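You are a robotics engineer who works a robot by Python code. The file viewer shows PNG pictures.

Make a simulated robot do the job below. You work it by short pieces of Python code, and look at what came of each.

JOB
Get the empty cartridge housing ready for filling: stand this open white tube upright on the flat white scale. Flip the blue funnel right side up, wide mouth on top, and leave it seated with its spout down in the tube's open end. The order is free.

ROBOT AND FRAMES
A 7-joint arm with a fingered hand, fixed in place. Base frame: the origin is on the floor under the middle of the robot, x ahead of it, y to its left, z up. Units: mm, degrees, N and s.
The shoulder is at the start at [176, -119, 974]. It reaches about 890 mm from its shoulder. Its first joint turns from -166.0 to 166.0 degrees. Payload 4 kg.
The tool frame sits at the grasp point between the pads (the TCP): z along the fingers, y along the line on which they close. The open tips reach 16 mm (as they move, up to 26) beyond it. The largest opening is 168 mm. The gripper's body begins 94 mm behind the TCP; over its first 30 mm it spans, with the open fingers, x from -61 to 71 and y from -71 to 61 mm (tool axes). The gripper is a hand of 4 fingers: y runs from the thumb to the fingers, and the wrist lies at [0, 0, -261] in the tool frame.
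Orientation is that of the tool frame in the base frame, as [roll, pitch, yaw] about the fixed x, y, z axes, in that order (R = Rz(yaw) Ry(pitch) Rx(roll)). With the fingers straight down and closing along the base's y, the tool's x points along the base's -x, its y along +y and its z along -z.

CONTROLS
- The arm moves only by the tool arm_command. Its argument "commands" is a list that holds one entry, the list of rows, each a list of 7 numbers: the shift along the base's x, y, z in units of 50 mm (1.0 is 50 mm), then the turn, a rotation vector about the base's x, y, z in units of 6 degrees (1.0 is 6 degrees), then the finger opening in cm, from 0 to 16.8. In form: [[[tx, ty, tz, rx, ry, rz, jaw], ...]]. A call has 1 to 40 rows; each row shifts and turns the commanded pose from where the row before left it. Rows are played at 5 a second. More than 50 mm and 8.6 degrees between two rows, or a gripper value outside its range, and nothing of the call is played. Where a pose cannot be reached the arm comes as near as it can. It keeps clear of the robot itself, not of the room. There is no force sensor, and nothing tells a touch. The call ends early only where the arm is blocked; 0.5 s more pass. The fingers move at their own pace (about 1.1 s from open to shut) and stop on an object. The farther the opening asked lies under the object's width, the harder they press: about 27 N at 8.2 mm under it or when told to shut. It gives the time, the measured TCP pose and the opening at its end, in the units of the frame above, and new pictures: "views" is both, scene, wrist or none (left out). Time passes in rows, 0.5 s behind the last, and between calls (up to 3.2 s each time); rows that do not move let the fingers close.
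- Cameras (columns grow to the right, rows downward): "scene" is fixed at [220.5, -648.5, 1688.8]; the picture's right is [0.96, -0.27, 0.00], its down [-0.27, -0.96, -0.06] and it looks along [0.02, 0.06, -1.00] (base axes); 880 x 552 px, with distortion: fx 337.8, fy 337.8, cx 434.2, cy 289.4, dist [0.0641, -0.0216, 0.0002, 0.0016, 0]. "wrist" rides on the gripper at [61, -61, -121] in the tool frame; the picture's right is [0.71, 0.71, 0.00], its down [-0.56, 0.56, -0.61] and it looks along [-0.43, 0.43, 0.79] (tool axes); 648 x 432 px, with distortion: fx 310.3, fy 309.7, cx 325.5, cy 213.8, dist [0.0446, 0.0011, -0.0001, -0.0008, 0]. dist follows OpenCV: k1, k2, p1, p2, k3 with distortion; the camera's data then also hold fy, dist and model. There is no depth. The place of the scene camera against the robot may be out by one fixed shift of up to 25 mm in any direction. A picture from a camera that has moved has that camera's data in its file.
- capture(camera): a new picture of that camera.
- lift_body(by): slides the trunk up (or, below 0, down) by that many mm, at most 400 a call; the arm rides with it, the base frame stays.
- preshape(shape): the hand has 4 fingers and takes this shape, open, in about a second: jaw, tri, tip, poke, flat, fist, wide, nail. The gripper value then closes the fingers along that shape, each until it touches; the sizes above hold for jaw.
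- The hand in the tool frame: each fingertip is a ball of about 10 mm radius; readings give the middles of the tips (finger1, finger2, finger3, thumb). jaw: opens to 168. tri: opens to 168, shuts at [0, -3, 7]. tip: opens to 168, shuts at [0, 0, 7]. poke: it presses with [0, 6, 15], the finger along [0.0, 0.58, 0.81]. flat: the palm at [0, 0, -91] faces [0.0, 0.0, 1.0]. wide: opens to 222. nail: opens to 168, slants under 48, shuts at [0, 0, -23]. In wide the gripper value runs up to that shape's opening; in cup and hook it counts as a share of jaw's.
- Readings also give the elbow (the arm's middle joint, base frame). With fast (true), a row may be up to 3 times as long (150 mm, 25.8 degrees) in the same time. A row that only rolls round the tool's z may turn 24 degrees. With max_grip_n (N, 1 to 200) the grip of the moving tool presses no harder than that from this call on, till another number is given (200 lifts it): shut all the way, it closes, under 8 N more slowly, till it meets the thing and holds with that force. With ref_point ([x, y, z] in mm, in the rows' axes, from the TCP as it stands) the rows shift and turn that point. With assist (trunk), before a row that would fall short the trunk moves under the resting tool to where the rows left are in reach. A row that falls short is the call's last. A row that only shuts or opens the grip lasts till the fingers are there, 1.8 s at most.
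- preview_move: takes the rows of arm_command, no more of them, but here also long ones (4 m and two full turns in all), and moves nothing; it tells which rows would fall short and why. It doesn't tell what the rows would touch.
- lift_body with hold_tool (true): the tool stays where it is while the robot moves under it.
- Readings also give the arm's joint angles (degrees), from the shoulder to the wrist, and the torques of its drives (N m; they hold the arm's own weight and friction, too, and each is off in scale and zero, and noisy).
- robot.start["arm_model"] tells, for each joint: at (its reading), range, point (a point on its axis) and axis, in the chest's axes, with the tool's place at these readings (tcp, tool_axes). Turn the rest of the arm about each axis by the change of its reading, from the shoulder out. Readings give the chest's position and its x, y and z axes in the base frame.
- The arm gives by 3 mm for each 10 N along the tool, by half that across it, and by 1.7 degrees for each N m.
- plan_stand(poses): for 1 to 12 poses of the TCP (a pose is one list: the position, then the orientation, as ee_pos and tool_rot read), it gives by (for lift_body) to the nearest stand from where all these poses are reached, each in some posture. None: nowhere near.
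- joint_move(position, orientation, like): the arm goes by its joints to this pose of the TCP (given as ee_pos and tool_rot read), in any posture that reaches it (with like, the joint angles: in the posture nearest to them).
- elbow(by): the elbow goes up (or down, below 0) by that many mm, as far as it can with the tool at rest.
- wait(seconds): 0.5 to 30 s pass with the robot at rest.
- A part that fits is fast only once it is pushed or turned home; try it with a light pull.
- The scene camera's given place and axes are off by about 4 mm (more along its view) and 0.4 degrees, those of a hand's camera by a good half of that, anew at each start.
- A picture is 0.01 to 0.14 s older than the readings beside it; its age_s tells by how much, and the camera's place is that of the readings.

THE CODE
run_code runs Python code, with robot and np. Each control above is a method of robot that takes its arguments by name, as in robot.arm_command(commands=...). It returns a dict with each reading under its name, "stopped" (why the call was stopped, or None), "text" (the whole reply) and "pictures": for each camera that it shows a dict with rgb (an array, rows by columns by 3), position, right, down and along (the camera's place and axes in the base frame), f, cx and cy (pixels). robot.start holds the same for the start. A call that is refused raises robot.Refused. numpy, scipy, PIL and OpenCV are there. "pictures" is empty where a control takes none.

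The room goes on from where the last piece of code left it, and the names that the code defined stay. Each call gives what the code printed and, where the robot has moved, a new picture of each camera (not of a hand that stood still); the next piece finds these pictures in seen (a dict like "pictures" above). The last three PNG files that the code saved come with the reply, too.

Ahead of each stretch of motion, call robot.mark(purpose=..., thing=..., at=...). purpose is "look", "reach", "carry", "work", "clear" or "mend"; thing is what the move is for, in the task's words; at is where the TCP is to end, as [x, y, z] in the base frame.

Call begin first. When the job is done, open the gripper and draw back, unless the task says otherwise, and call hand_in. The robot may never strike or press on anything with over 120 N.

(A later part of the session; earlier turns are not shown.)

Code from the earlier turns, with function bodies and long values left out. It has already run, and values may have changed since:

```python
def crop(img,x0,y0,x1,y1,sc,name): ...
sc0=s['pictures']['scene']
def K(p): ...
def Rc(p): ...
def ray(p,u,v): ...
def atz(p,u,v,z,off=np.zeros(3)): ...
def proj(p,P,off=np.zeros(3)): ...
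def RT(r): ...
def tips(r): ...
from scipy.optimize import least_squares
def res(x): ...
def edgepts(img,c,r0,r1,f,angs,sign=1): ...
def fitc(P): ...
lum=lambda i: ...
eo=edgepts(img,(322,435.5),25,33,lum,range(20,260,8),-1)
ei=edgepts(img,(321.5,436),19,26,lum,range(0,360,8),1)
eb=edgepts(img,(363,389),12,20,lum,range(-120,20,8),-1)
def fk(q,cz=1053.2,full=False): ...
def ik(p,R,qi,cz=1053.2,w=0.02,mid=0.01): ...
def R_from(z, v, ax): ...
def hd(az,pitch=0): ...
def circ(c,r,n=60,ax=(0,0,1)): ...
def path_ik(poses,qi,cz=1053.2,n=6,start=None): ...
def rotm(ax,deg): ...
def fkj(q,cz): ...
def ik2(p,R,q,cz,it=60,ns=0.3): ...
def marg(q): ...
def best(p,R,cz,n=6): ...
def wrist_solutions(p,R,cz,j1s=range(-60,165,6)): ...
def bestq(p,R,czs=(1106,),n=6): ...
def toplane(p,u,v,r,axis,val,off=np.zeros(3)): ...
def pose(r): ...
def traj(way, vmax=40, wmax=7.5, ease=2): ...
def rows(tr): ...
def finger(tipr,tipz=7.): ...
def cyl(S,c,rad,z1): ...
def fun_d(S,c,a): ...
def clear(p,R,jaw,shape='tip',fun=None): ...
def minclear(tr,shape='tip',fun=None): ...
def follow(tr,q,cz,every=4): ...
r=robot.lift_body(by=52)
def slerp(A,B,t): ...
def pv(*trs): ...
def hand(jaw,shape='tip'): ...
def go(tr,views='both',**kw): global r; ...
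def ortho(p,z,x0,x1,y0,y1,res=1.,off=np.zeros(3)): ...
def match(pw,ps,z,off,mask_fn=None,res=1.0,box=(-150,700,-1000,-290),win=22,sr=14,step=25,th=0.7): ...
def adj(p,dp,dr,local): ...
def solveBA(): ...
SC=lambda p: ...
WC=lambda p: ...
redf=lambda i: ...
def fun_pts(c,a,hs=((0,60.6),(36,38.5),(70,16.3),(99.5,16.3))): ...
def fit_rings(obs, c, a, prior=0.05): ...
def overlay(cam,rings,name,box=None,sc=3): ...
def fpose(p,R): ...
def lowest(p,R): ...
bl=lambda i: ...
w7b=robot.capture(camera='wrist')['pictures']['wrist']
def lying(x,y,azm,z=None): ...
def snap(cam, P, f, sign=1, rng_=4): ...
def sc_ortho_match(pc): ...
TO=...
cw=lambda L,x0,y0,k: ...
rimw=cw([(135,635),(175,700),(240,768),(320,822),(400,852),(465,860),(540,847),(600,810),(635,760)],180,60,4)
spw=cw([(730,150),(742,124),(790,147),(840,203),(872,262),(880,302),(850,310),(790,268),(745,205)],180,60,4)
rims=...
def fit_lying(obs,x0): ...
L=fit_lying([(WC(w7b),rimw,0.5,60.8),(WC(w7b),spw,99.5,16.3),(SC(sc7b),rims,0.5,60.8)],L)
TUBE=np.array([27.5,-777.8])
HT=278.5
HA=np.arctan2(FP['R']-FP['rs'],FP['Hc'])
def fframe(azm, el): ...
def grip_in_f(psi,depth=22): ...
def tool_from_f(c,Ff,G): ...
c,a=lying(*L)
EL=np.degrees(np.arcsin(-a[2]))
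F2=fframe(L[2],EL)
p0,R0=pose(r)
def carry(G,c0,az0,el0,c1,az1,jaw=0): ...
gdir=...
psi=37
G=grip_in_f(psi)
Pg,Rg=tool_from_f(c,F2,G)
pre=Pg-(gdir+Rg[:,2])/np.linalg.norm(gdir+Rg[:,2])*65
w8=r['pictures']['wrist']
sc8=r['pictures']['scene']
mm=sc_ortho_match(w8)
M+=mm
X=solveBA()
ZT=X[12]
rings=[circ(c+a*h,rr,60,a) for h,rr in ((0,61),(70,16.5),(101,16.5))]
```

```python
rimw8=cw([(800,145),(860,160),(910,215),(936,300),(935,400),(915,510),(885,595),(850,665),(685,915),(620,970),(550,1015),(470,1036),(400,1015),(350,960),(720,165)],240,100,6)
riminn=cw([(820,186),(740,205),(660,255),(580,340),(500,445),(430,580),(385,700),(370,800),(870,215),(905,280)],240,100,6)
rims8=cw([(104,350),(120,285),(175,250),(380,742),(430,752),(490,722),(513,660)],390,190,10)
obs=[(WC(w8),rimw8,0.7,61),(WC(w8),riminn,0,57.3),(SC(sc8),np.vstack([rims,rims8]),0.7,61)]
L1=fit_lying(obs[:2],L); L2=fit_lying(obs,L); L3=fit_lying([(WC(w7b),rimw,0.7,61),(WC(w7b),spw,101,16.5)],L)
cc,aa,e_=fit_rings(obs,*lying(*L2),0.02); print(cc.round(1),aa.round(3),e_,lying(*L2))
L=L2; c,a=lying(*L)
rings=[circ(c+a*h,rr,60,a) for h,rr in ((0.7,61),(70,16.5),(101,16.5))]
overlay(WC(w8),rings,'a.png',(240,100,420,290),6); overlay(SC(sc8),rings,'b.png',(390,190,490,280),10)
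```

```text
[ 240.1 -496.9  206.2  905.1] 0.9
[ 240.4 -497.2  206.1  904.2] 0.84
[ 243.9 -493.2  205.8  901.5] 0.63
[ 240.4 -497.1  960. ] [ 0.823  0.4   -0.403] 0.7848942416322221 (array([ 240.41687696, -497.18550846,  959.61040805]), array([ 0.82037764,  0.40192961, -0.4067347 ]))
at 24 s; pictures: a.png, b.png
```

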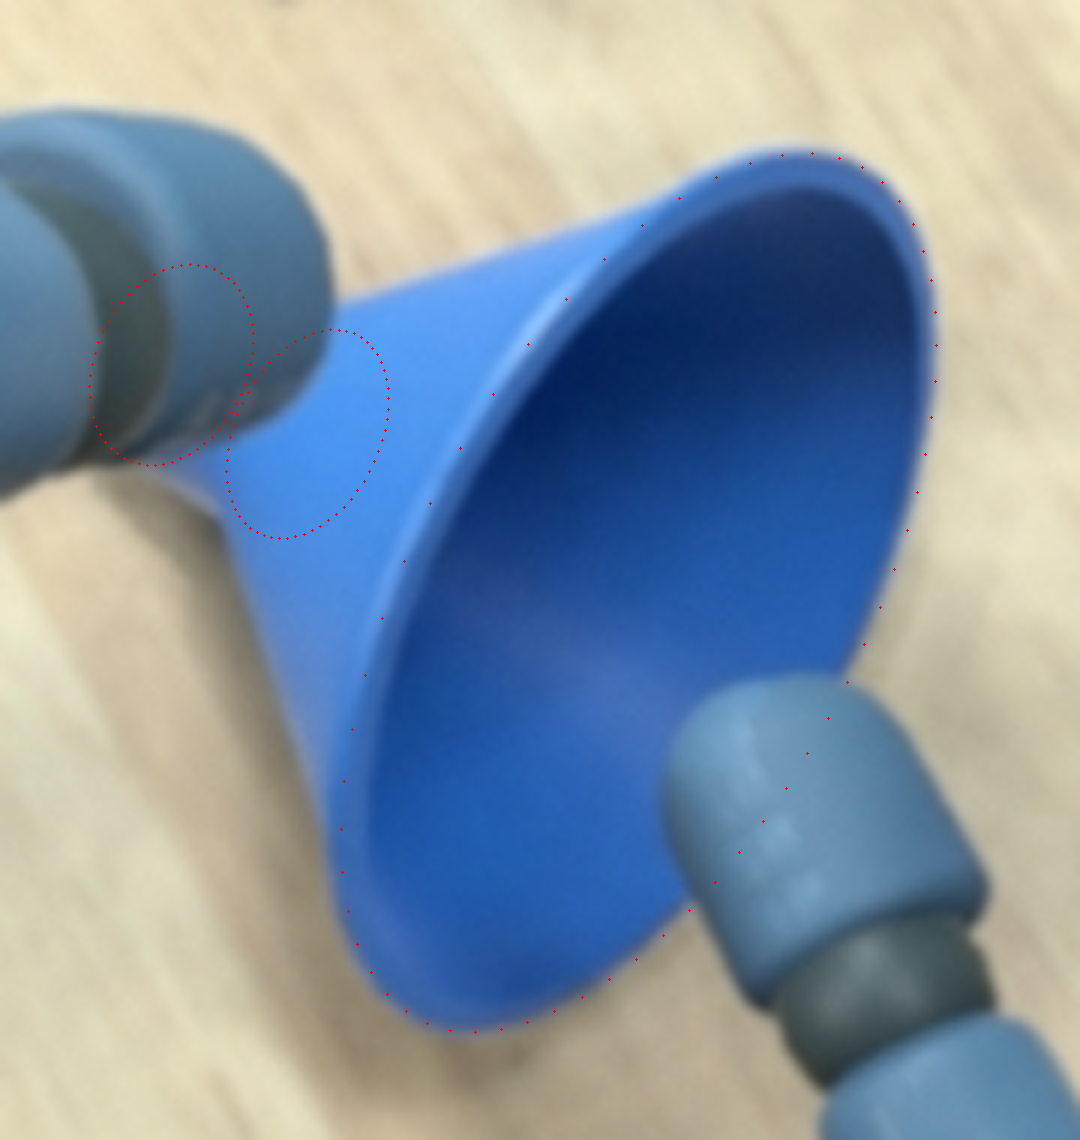

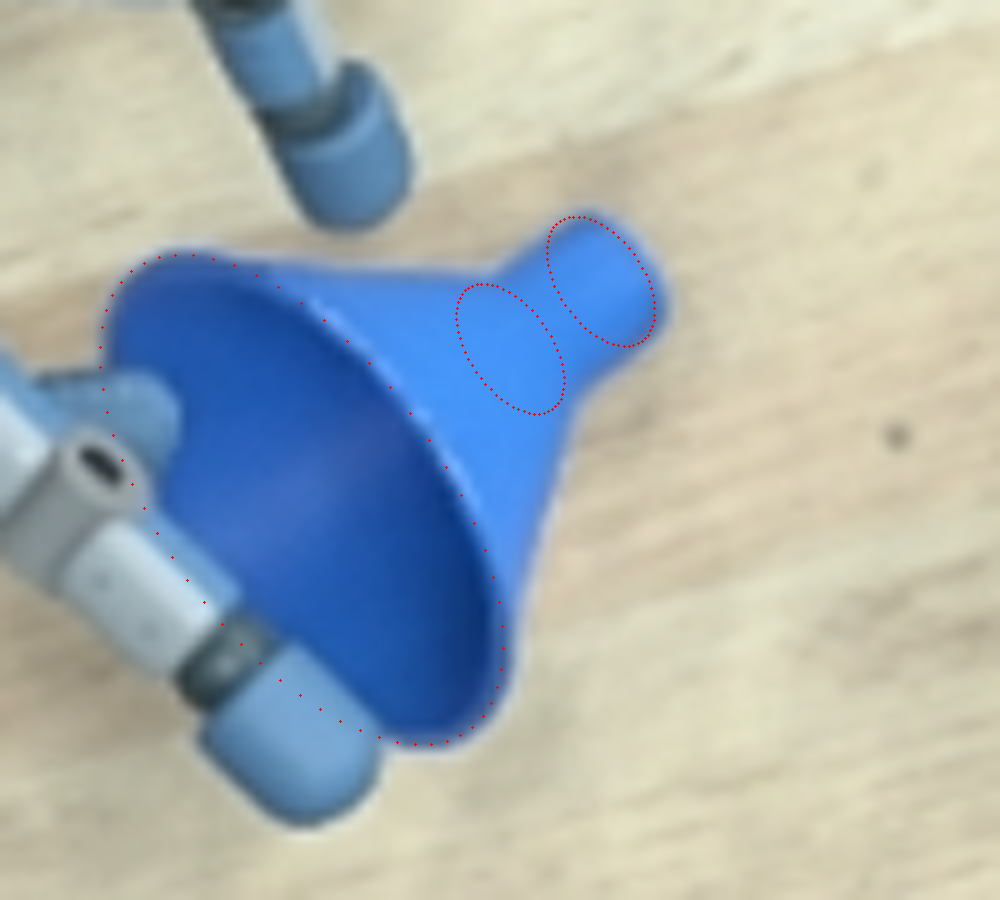

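```python
sps8=cw([(590,212),(630,228),(660,265),(671,300),(662,330)],390,190,10)
def ringd(cam,px,C): 
    q=proj(cam,C); return np.sqrt(((np.array(px)[:,None]-q)**2).sum(2).min(1)+0.01)
def lie2(x):
    el=np.arctan2(x[4]-x[6],x[5]); a=-hd(x[2],-np.degrees(el)); return np.array([x[0],x[1],x[3]+x[4]*np.cos(el)]),a
def res(x):
    cc,aa=lie2(x); R_,H_,rs_,ri_,t_=x[4:9]; ci=lambda h,rr:circ(cc+aa*h,rr,1500,aa)
    return np.r_[ringd(WC(w8),rimw8,ci(0,R_)),ringd(WC(w8),riminn,ci(-t_,ri_)),ringd(SC(sc8),np.vstack([rims[:10],rims8]),ci(0,R_))*1.5,ringd(SC(sc8),sps8,ci(H_,rs_))*1.5,
                 ringd(WC(w7b),rimw,ci(0,R_)),ringd(WC(w7b),spw,ci(H_,rs_)),(x[3]-ZT)/1.5,(t_-1)/1.5]
o=least_squares(res,[241,-496,206,901,62,103,16.5,58,1],loss='soft_l1'); print(o.x.round(1),np.sqrt(np.mean(o.fun**2)))
c,a=lie2(o.x); print(c,a)
rings=[circ(c+a*h,rr,60,a) for h,rr in ((0,o.x[4]),(72,o.x[6]),(o.x[5],o.x[6]))]
overlay(WC(w8),rings,'a.png',(240,100,420,290),6); overlay(SC(sc8),rings,'b.png',(390,190,490,280),10); overlay(WC(w7b),rings,'c.png',(180,60,430,320),4)
LX=o.x
```

```text
[ 241.9 -496.7  206.2  898.2   62.4  102.3   16.6   58.     1.7] 0.7821960952118991
[ 241.88677524 -496.72071978  955.19630731] [ 0.81894634  0.40274909 -0.40880321]
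at 24 s; pictures: a.png, b.png, c.png
```

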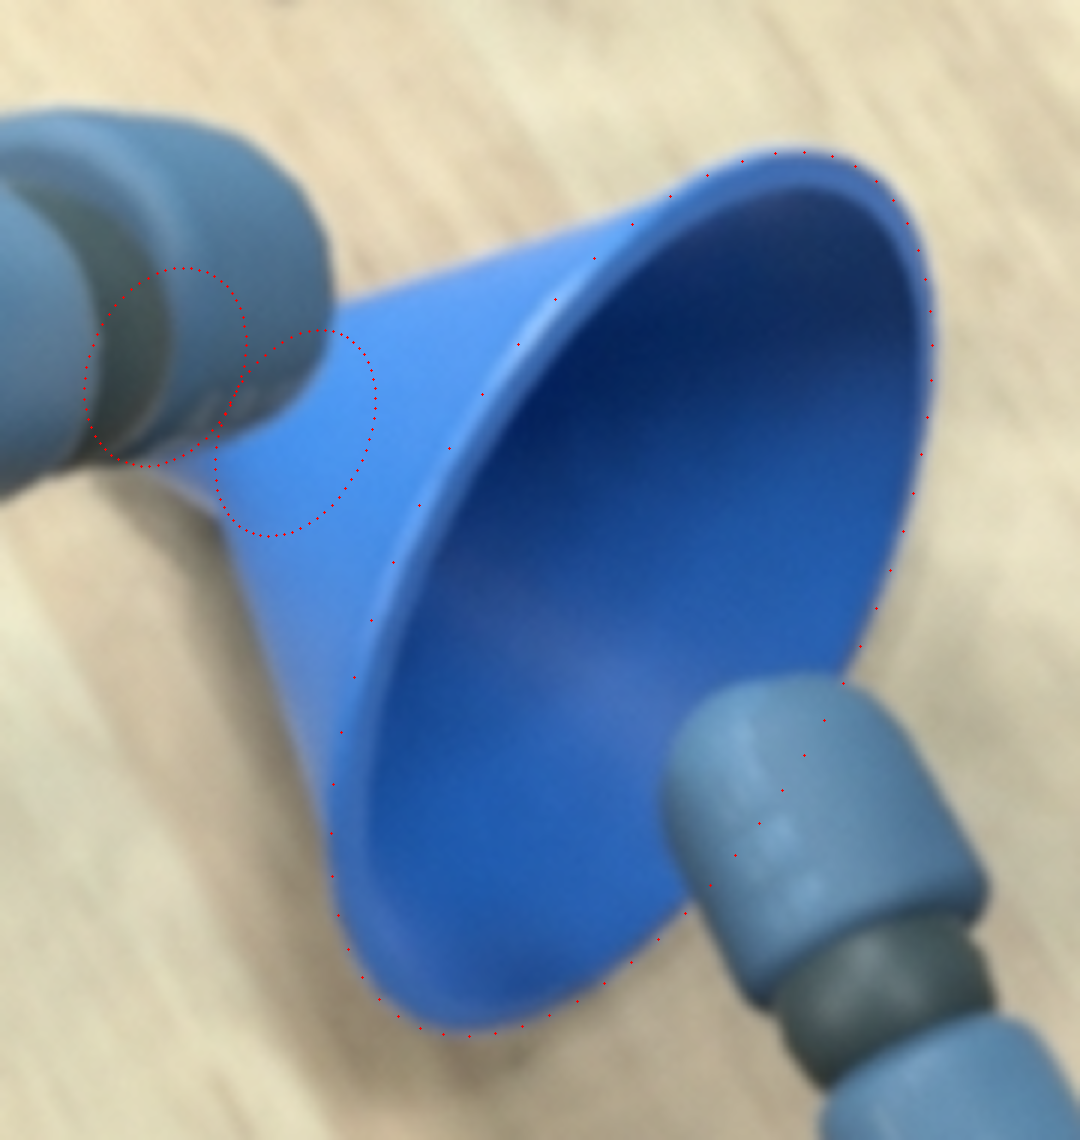

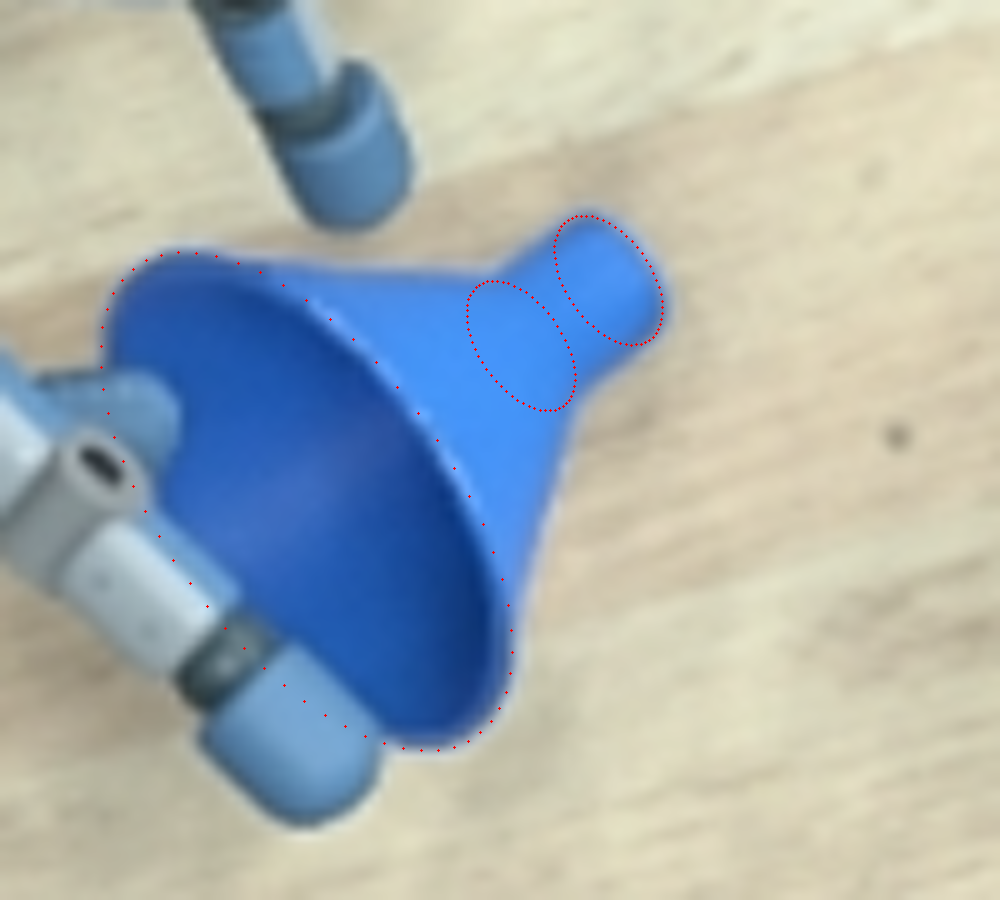

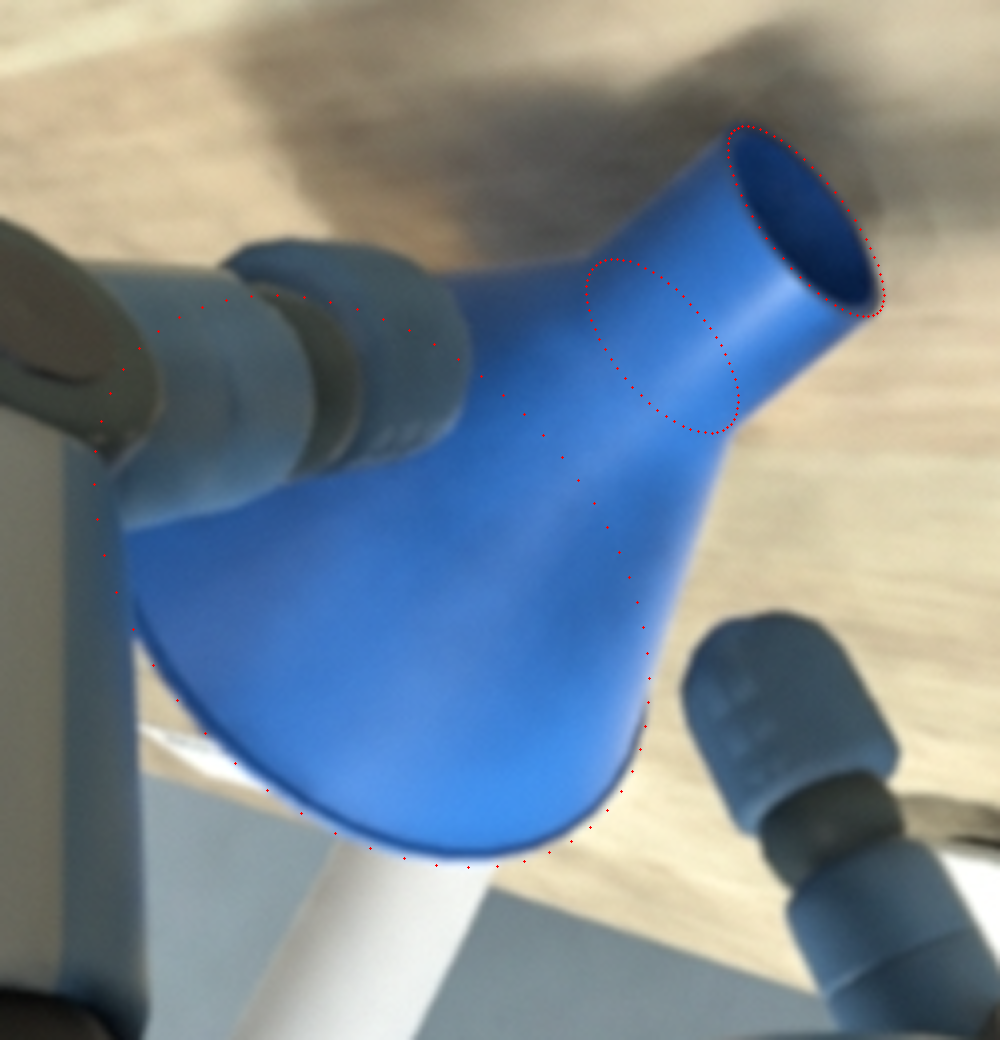

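```python
FP=dict(R=60.5,Hc=71.5,H=102.3,rs=16.6); HA=np.arctan2(FP['R']-FP['rs'],FP['Hc'])
c=np.array([241.5,-496.8,956.]); AZ=LX[2]; EL=np.degrees(np.arcsin(-a[2])); F2=fframe(AZ,EL)
G=grip_in_f(37,22); Pg,Rg=tool_from_f(c,F2,G)
p0,R0=pose(r)
tr=traj([(p0,R0,47),(Pg,Rg,32)],vmax=22)
print(len(tr),[round(clear(*t,fun=(c,a))['funnel']) for t in tr],pv(tr))
robot.mark(purpose="reach",thing="blue funnel",at=Pg.round().tolist())
go(tr)
rings=[circ(c+a*h,rr,60,a) for h,rr in ((0,62),(72,16.6),(102.3,16.6))]
overlay(WC(r['pictures']['wrist']),rings,'a.png',(150,60,500,350),4)
```

```text
6 [35, 30, 20, 15, 16, 14] every row is in reach

time: 25.3
ee_pos: [269.0, -479.1, 995.6]
tool_rot: [-140.0, -29.5, -86.6]
gripper_width: 33.8
shape: tip
fingertips: [[124.6, 0.2, -12.9], [0.5, 25.7, 5.7], [-124.1, -0.6, -12.8], [0.4, -26.2, 7.1]]
joint angles: [51.0, 66.7, 11.3, 133.1, -54.3, 23.3, 76.4]
joint torques: [-1.2, 0.23, -9.68, -5.06, -1.51, -0.55, 0.09]
elbow: [124.3, -204.6, 1354.7]
joints allow a turn about the tool's z of: [90.0, -250.0]
trunk travel left (down, up): [-589.0, 1.0]
chest position: [0.4, 0.1, 1104.0]
chest axes: [[1.0, 0.0, 0.0], [0.0, 1.0, 0.0], [0.0, 0.0, 1.0]]
err [-0.8 -0.9 -1.1] [ 0.3  0.5 -0. ]
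at 25 s; pictures: scene, wrist, a.png
```

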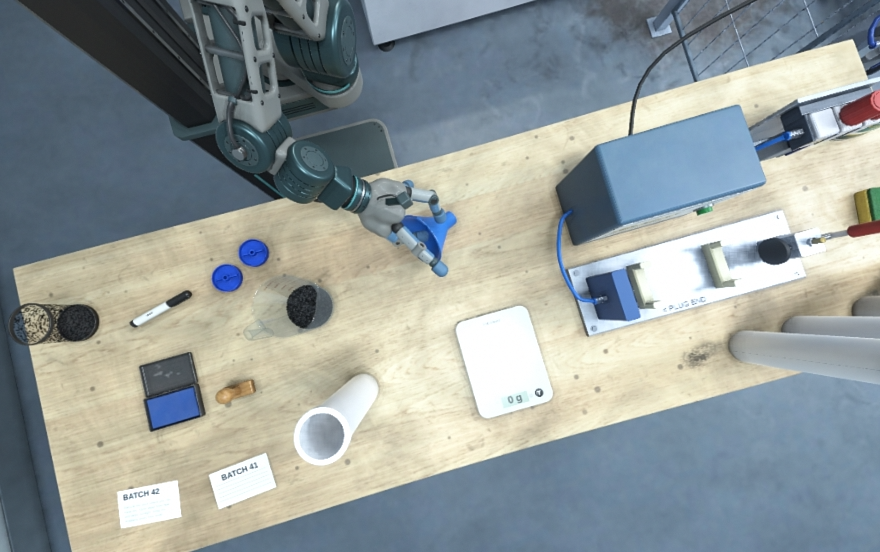

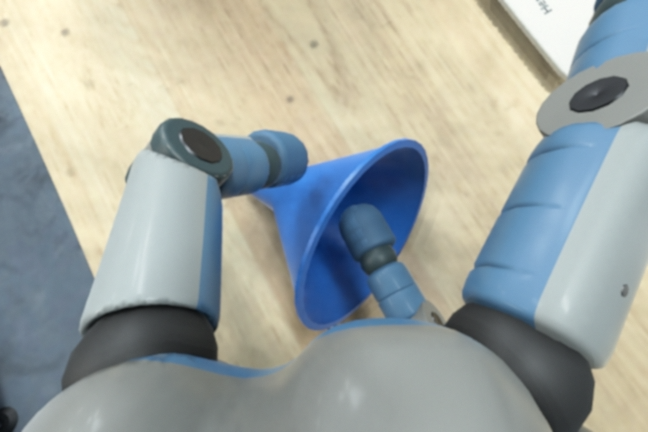

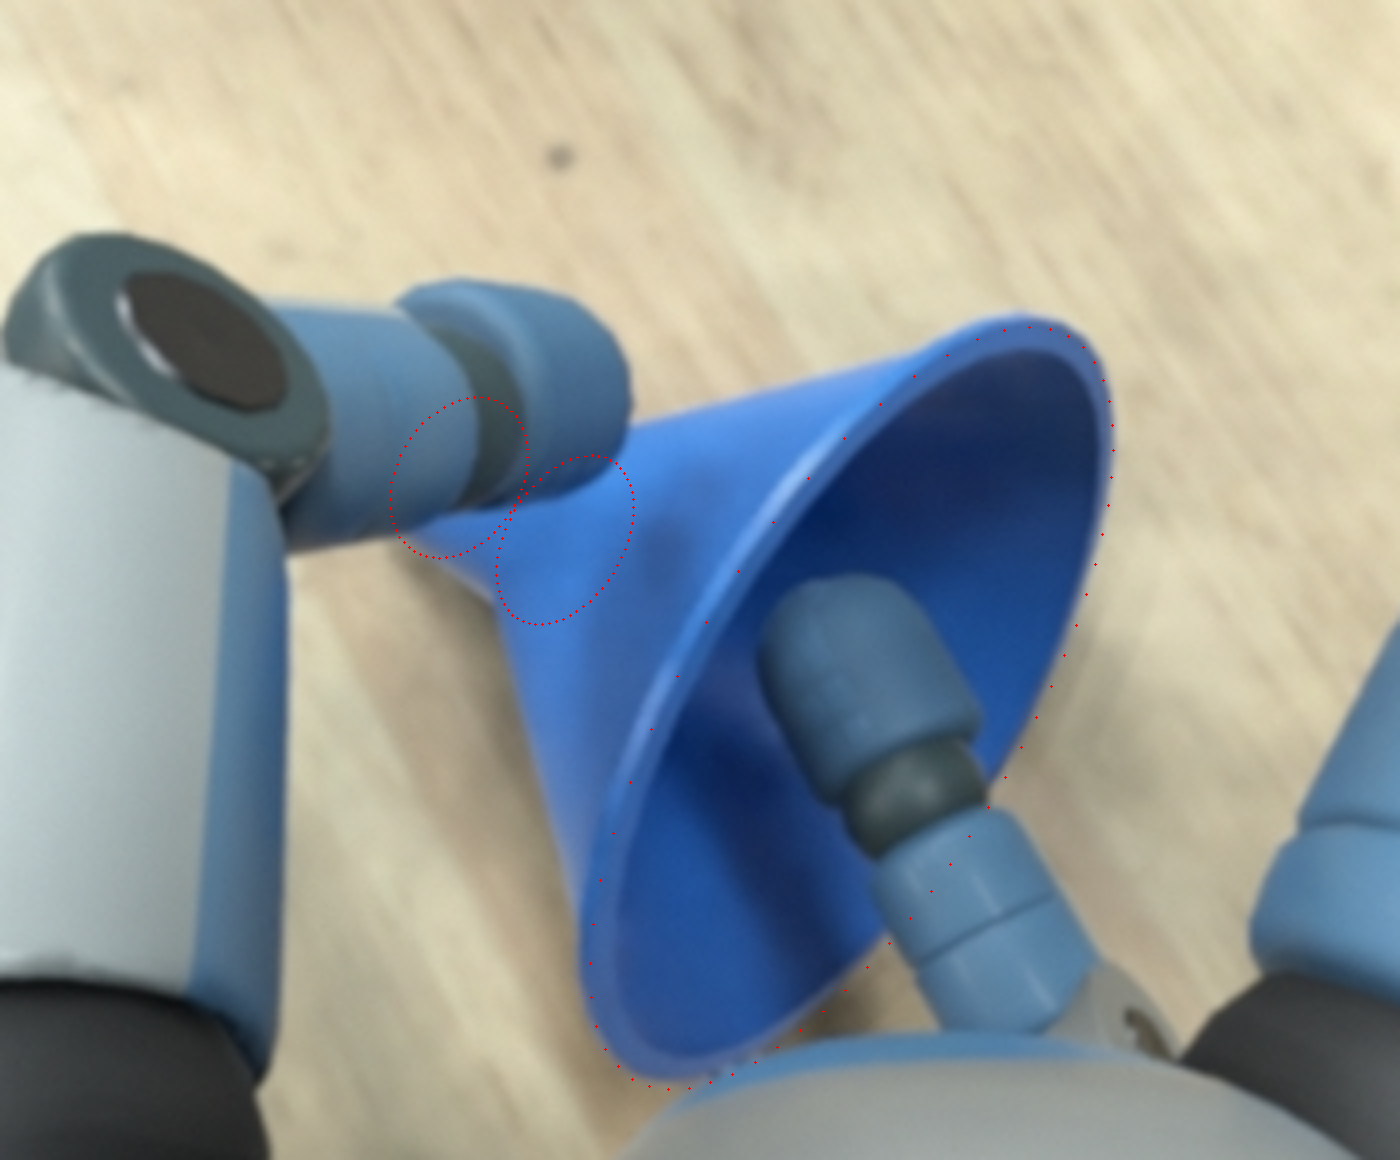

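```python
r9=r; w9=r['pictures']['wrist']
go([[0.]*7],max_grip_n=25)
overlay(WC(r['pictures']['wrist']),rings,'a.png',(150,60,500,350),4)
```

```text
time: 27.0
ee_pos: [268.9, -479.1, 995.5]
tool_rot: [-140.0, -29.5, -86.5]
gripper_width: 1.5
shape: tip
fingertips: [[123.3, 0.0, -11.5], [-0.5, 6.6, 5.5], [-122.9, 0.1, -11.8], [0.2, -9.1, 5.4]]
joint angles: [51.0, 66.7, 11.2, 133.1, -54.3, 23.4, 76.4]
joint torques: [-0.98, 0.08, -9.44, -5.51, -1.71, -0.61, 0.07]
elbow: [121.5, -204.0, 1358.7]
joints allow a turn about the tool's z of: [90.0, -250.0]
trunk travel left (down, up): [-589.0, 1.0]
chest position: [0.4, -0.0, 1104.0]
chest axes: [[1.0, 0.0, 0.0], [0.0, 1.0, 0.0001], [0.0, -0.0001, 1.0]]
at 27 s; pictures: scene, wrist, a.png
```

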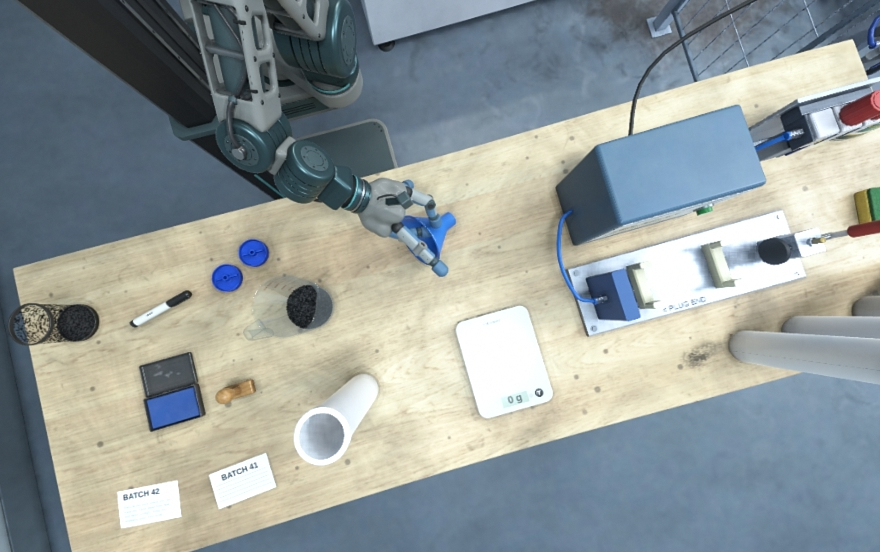

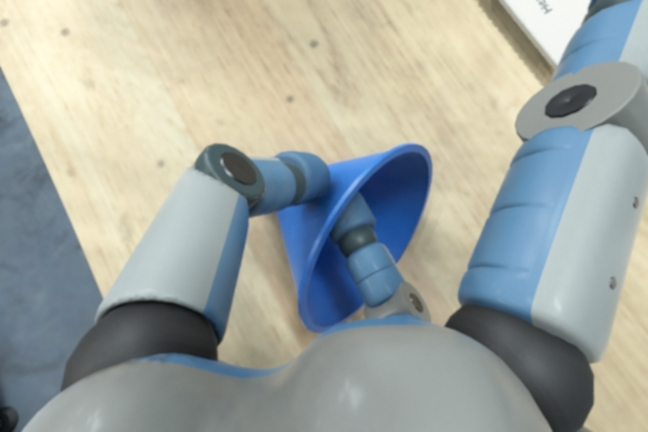

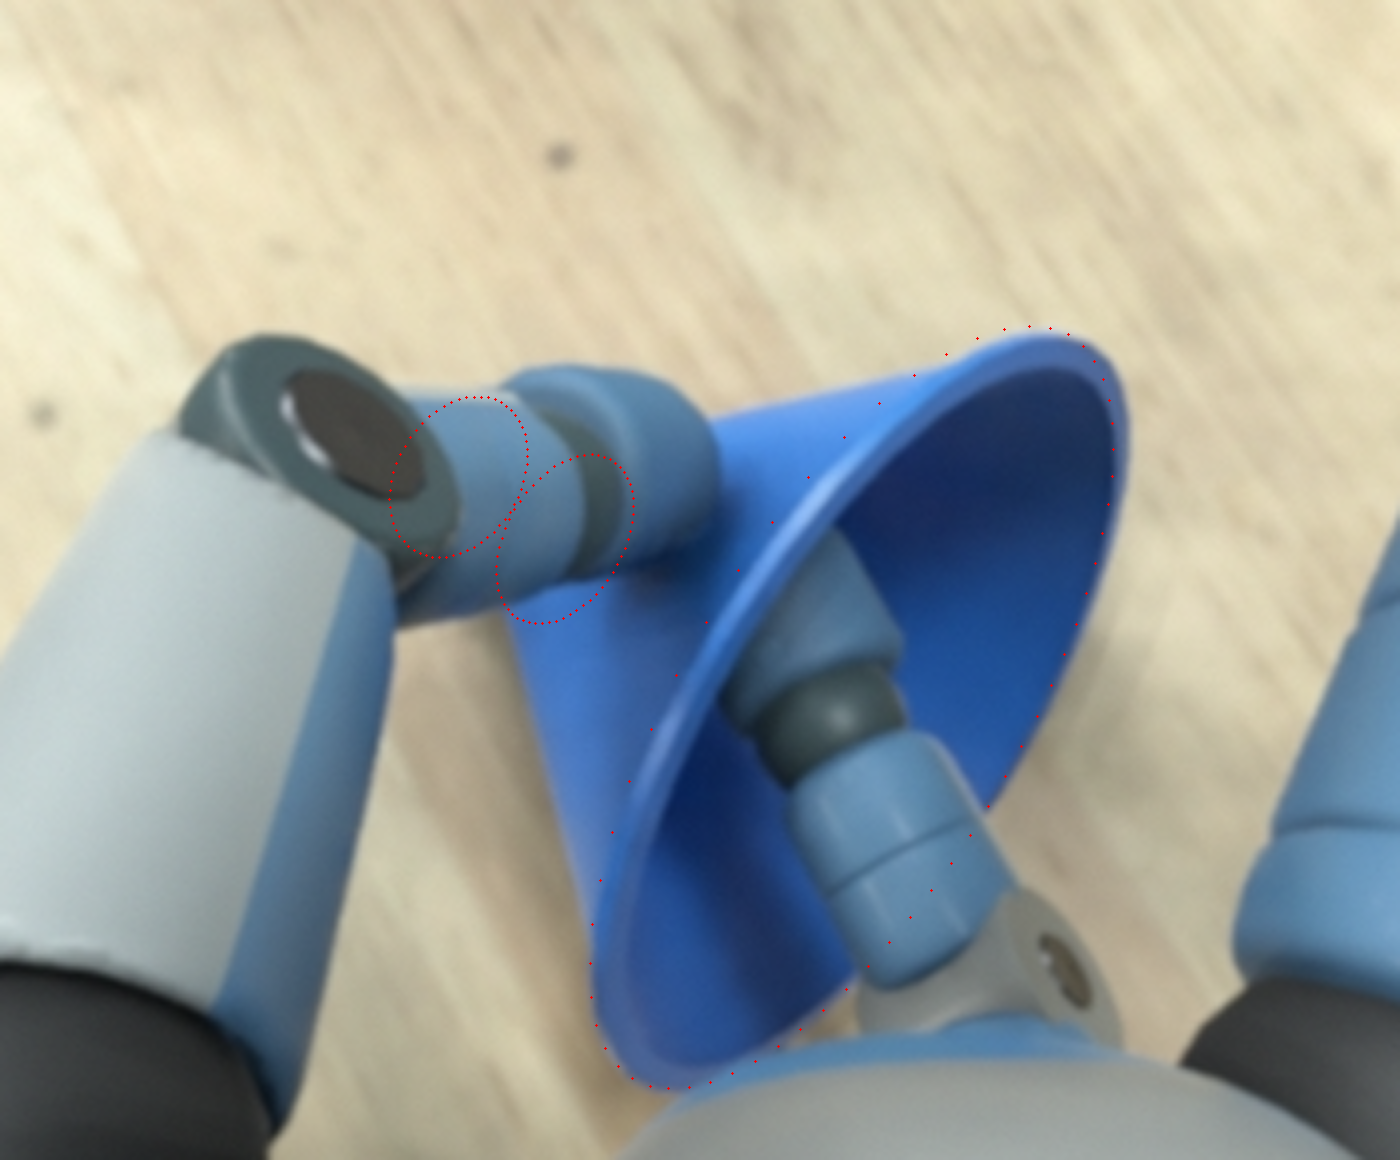

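```python
r10=r; w10=r['pictures']['wrist']
S_=SC(sc0); tb=fitc([atz(S_,*q,ZT) for q in eb]); print(tb)
for h in (275,280,285): print(h,fitc([atz(S_,*q,ZT+h) for q in eo]),fitc([atz(S_,*q,ZT+h) for q in ei]))
p0,R0=pose(r)
G=((p0-c)@F2,F2.T@R0)
def wcam(p,R):
    p_,R_=pose(r10); q=dict(w10); q['position']=p+R@((w10['position']-p_)@R_)
    for k in ('right','down','along'): q[k]=R@(w10[k]@R_)
    return WC(q)
TUBE=np.array([27.5,-778.5]); HT=280
for dxy in [(0,0),(40,55),(60,80),(30,90),(80,50)]:
    c1=np.r_[TUBE+dxy,ZT+HT+102+22]; p,R=tool_from_f(c1,fframe(212,90),G)
    q=proj(wcam(p,R),circ([*TUBE,ZT+HT],40,9)); print(dxy,q.min(0).round(),q.max(0).round())
c1=np.r_[TUBE+(60,80),ZT+HT+102+22]
trC=carry(G,c,AZ,EL,c1,212)
def fp_of(t): 
    Ff=t[1]@G[1].T; return t[0]-Ff@G[0],Ff[:,0]
def fun_pts(c,a,hs=((0,62),(36,38.5),(71.5,16.6),(102.3,16.6))): return np.vstack([circ(c+a*h,rr,48,a) for h,rr in hs])
print(len(trC),minclear(trC),[round(fun_pts(*fp_of(t))[:,2].min()-ZT) for t in trC])
hov=tool_from_f(np.r_[TUBE,ZT+HT+102+14],fframe(212,90),G); seat=tool_from_f(np.r_[TUBE,ZT+HT+47],fframe(212,90),G)
print(pv(trC,traj([trC[-1],(*hov,0),(*seat,0)])))
```

```text
(array([  25.2, -780.2]), np.float64(35.3), np.float64(0.22))
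275 (array([  23.7, -782. ]), np.float64(40.8), np.float64(0.21)) (array([  23.2, -782. ]), np.float64(32.3), np.float64(0.22))
280 (array([  25.7, -780.7]), np.float64(40.4), np.float64(0.21)) (array([  25.3, -780.7]), np.float64(32.0), np.float64(0.21))
285 (array([  27.7, -779.4]), np.float64(40.0), np.float64(0.21)) (array([  27.3, -779.5]), np.float64(31.7), np.float64(0.21))
(0, 0) [205. 123.] [284. 214.]
(40, 55) [270. 143.] [328. 217.]
(60, 80) [292. 152.] [343. 219.]
(30, 90) [297. 122.] [349. 193.]
(80, 50) [272. 180.] [325. 247.]
17 {'table': (32, 0), 'tube': (136, 16), 'jug': (123, 0), 'box': (291, 2)} [0, 10, 31, 59, 80, 100, 121, 145, 169, 194, 218, 245, 273, 296, 302, 302, 302]
every row is in reach
at 27 s; pictures: scene, wrist
```

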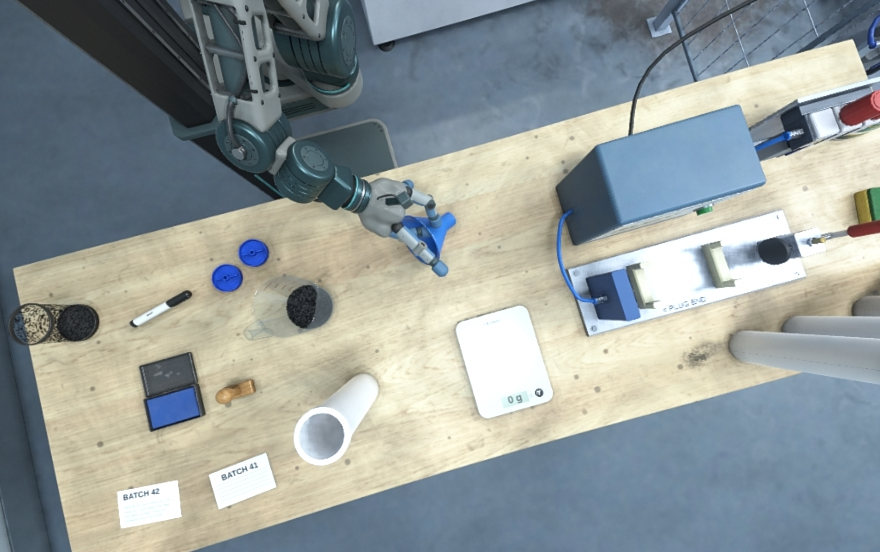

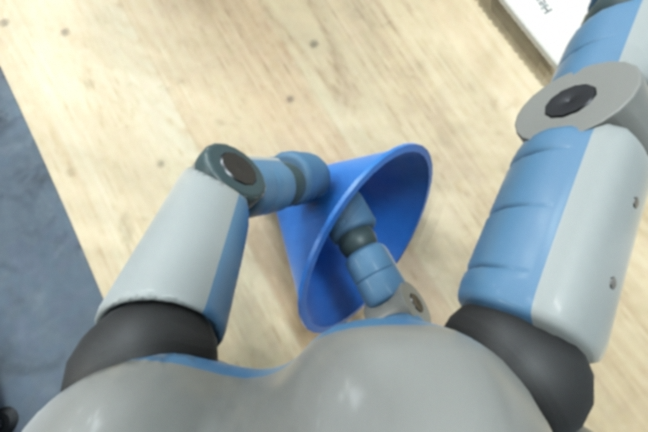

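```python
TUBE=np.array([26,-780.])
c1=np.r_[TUBE,ZT+HT+102+20]
def carry2(c1,az1):
    way=[]
    for t,dz,u in [(0,0,0),(0.0,30,0.03),(0.12,140,0.32),(0.4,290,0.74),(0.75,None,0.98),(1,None,1)]:
        cc=c+(c1-c)*t; cc[2]=c[2]+dz if dz is not None else c1[2]
        way.append((*tool_from_f(cc,fframe(AZ+(az1-AZ)*u,EL+(90-EL)*u),G),0))
    return traj(way,vmax=34,wmax=5.5,ease=3)
for yaw in (212,216,220):
    trC=carry2(c1,yaw); t_=pv(trC)
    dd=[round(cyl(np.c_[fun_pts(*fp_of(t)),np.zeros(192)],TUBE,40,ZT+HT)) for t in trC]
    print(yaw,len(trC),minclear(trC),dd,t_)
    if 'every row' in t_ and min(dd)>15:
        robot.mark(purpose="carry",thing="blue funnel",at=tool_from_f(np.r_[TUBE,ZT+HT+47],fframe(yaw,90),G)[0].round().tolist())
        go(trC,max_grip_n=25); break
cc,aa=fp_of(pose(r))
rings=[circ(cc+aa*h,rr,60,aa) for h,rr in ((0,62),(72,16.6),(102.3,16.6))]+[circ([*TUBE,ZT+HT],40.3),circ([*TUBE,ZT+HT],32),circ([*TUBE,ZT],35)]
overlay(WC(r['pictures']['wrist']),rings,'a.png',(100,60,500,350),4); overlay(SC(r['pictures']['scene']),rings,'b.png',(220,360,400,530),6)
```

```text
212 21 {'table': (32, 0), 'tube': (79, 20), 'jug': (123, 0), 'box': (291, 2)} [282, 282, 281, 276, 262, 245, 230, 214, 196, 175, 153, 133, 119, 110, 97, 63, 32, 20, 20, 20, 20] every row is in reach

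time: 31.5
ee_pos: [66.3, -748.6, 1289.2]
tool_rot: [142.8, -30.8, -37.0]
gripper_width: 1.8
shape: tip
fingertips: [[98.3, 0.0, 5.1], [0.2, 5.7, 4.8], [-109.6, 0.1, -0.4], [0.2, -8.3, 4.5]]
joint angles: [68.2, 30.0, 30.9, 33.7, -10.4, 68.4, 50.5]
joint torques: [-0.93, 0.63, -16.48, -7.64, 0.12, -1.36, 0.14]
elbow: [97.4, -321.5, 1312.1]
joints allow a turn about the tool's z of: [130.0, -250.0]
trunk travel left (down, up): [-589.0, 1.0]
chest position: [0.5, -0.0, 1104.0]
chest axes: [[1.0, 0.0, -0.0001], [0.0, 1.0, 0.0], [0.0001, 0.0, 1.0]]
err [0.5 2.1 1.3] [ 0.2 -0.5  0. ]
at 31 s; pictures: scene, wrist, a.png, b.png
```

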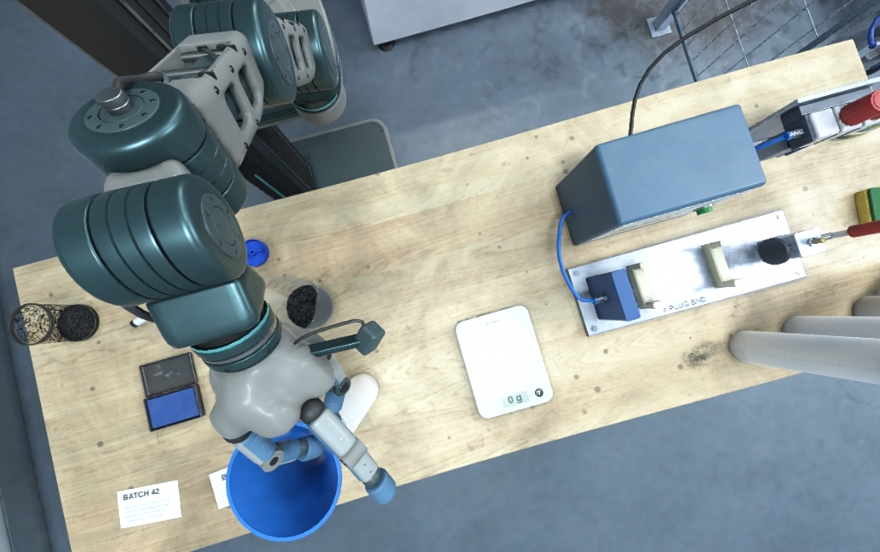

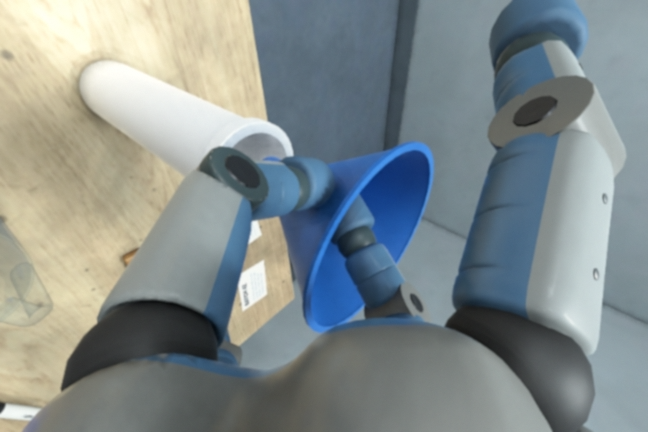

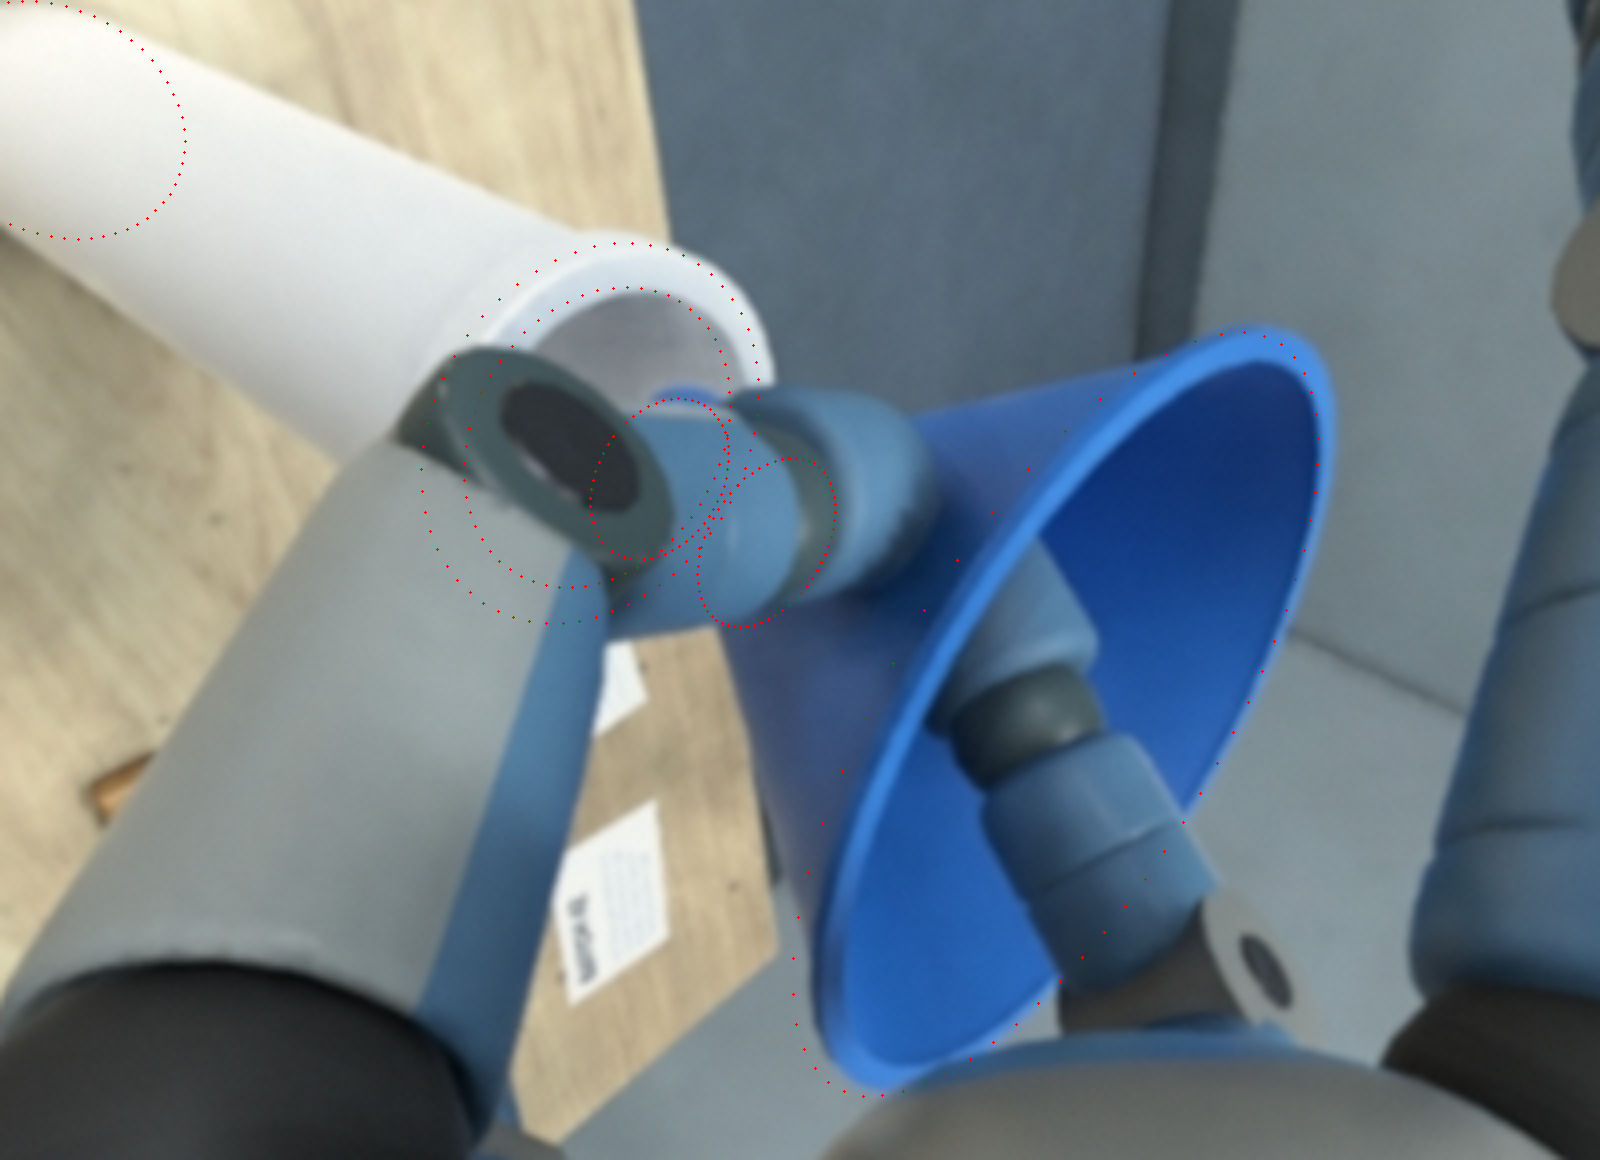

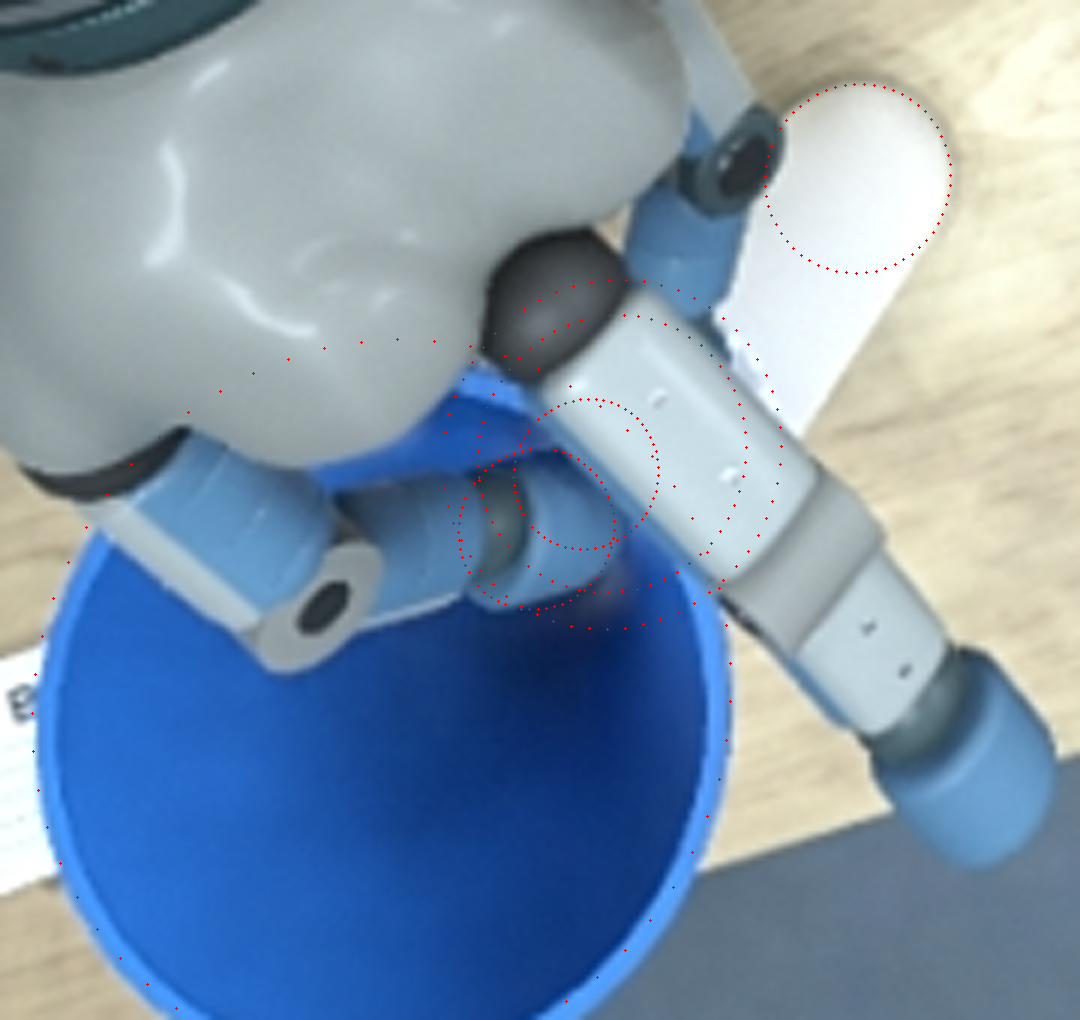

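```python
r11=r; w11=r['pictures']['wrist']; sc11=r['pictures']['scene']
mm=sc_ortho_match(w11); print(len(mm)); M+=mm
TO+=[(tips(r11)[0],np.array([220+985/6-.5,360+790/6-.5]))]
X=solveBA(); ZT=X[12]
i11=w11['rgb'].astype(float); is11=sc11['rgb'].astype(float)
t_in=cw([(535,350),(570,315),(610,297),(650,292),(690,303),(720,330),(740,370)],100,60,4)
t_out=cw([(680,252),(720,275),(750,310),(768,350),(775,382)],100,60,4)
t_base=edgepts(i11,(106,87),20,34,lambda i:i[...,2],range(130,290,10),-1)
def res(x):
    cT=np.array([x[0],x[1],x[2]])
    return np.r_[ringd(WC(w11),t_in,circ(cT,x[3],1500)),ringd(WC(w11),t_out,circ(cT,x[4],1500)),ringd(SC(sc0),ei[::3],circ(cT,x[3],1500)),ringd(SC(sc0),eo[::3],circ(cT,x[4],1500)),
      ringd(SC(sc0),eb[::2],circ([x[0],x[1],ZT+1],x[5],1500))*.7,ringd(WC(w11),t_base[::2],circ([x[0],x[1],ZT+1],x[5],1500))*.7]
o=least_squares(res,[26,-780,1181,32,40,35],loss='soft_l1'); print(o.x.round(1),np.sqrt(np.mean(o.fun**2)))
TB=o.x
# funnel
f_in=cw([(1250,360),(1200,378),(1140,420),(1080,485),(1020,565),(930,715),(880,825),(850,920),(843,1000),(870,1058),(1300,385),(1318,450),(1305,550),(1265,660),(1215,760)],100,60,4)
f_out=cw([(1255,322),(1300,335),(1328,375),(1337,430),(1325,520),(1290,630),(1240,735),(880,1095),(835,1070),(814,1010)],100,60,4)
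f_sc=edgepts(is11,(283.5,484),52,64,lambda i:i[...,0]-i[...,2],list(range(-15,200,10)))
f_sci=edgepts(is11,(283.5,484),50,58,lambda i:i[...,1],list(range(-15,200,10)))
f_sp=cw([(655,397),(685,386),(715,392)],100,60,4)
cc,aa=fp_of(pose(r))
cf,af,e_=fit_rings([(WC(w11),f_in,-1.7,58),(WC(w11),f_out,0,62),(SC(sc11),f_sc,0,62),(SC(sc11),f_sci,-1.7,58),(WC(w11),f_sp,102.3,16.6)],cc,aa,0.02)
print(cc.round(1),aa.round(3),'fit',cf.round(1),af.round(3),e_)
rings=[circ(cf+af*h,rr,60,af) for h,rr in ((0,62),(-1.7,58),(72,16.6),(102.3,16.6))]+[circ(TB[:3],TB[3]),circ(TB[:3],TB[4]),circ([*TB[:2],ZT],TB[5])]
overlay(WC(w11),rings,'a.png',(70,50,470,350),4); overlay(SC(sc11),rings,'b.png',(220,360,400,550),6)
```

```text
28
[  7.33   1.98  -1.95   0.17  -0.37  -0.13   0.14  -2.39  -3.64   0.14  -0.16  -0.03 899.48] [1.44 1.98 0.59 0.14 0.11 0.04 0.52 0.74 0.46 0.11 0.07 0.05 0.41] rms 0.53 [ 0.5 -0.7 -1.7 -1.  -1.6 -0.3  1.2  1.5 -0.9 -1.6  1.5  1.  -0.1 -1.  -0.9  0.1 -0.4 -3.1  0.6  0.2 -0.2  0.6 -1.2 -0.4  0.1 -1.3 -2.   0.8 -0.9 -0.2]
[  28.8 -776.8 1188.8   31.7   39.9   31.9] 0.4757285429049401
[  26.4 -778.  1302.1] [ 0.009  0.004 -1.   ] fit [  25.7 -779.1 1303.1] [ 0.026  0.012 -1.   ] 1.4097367329759227
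at 31 s; pictures: a.png, b.png
```

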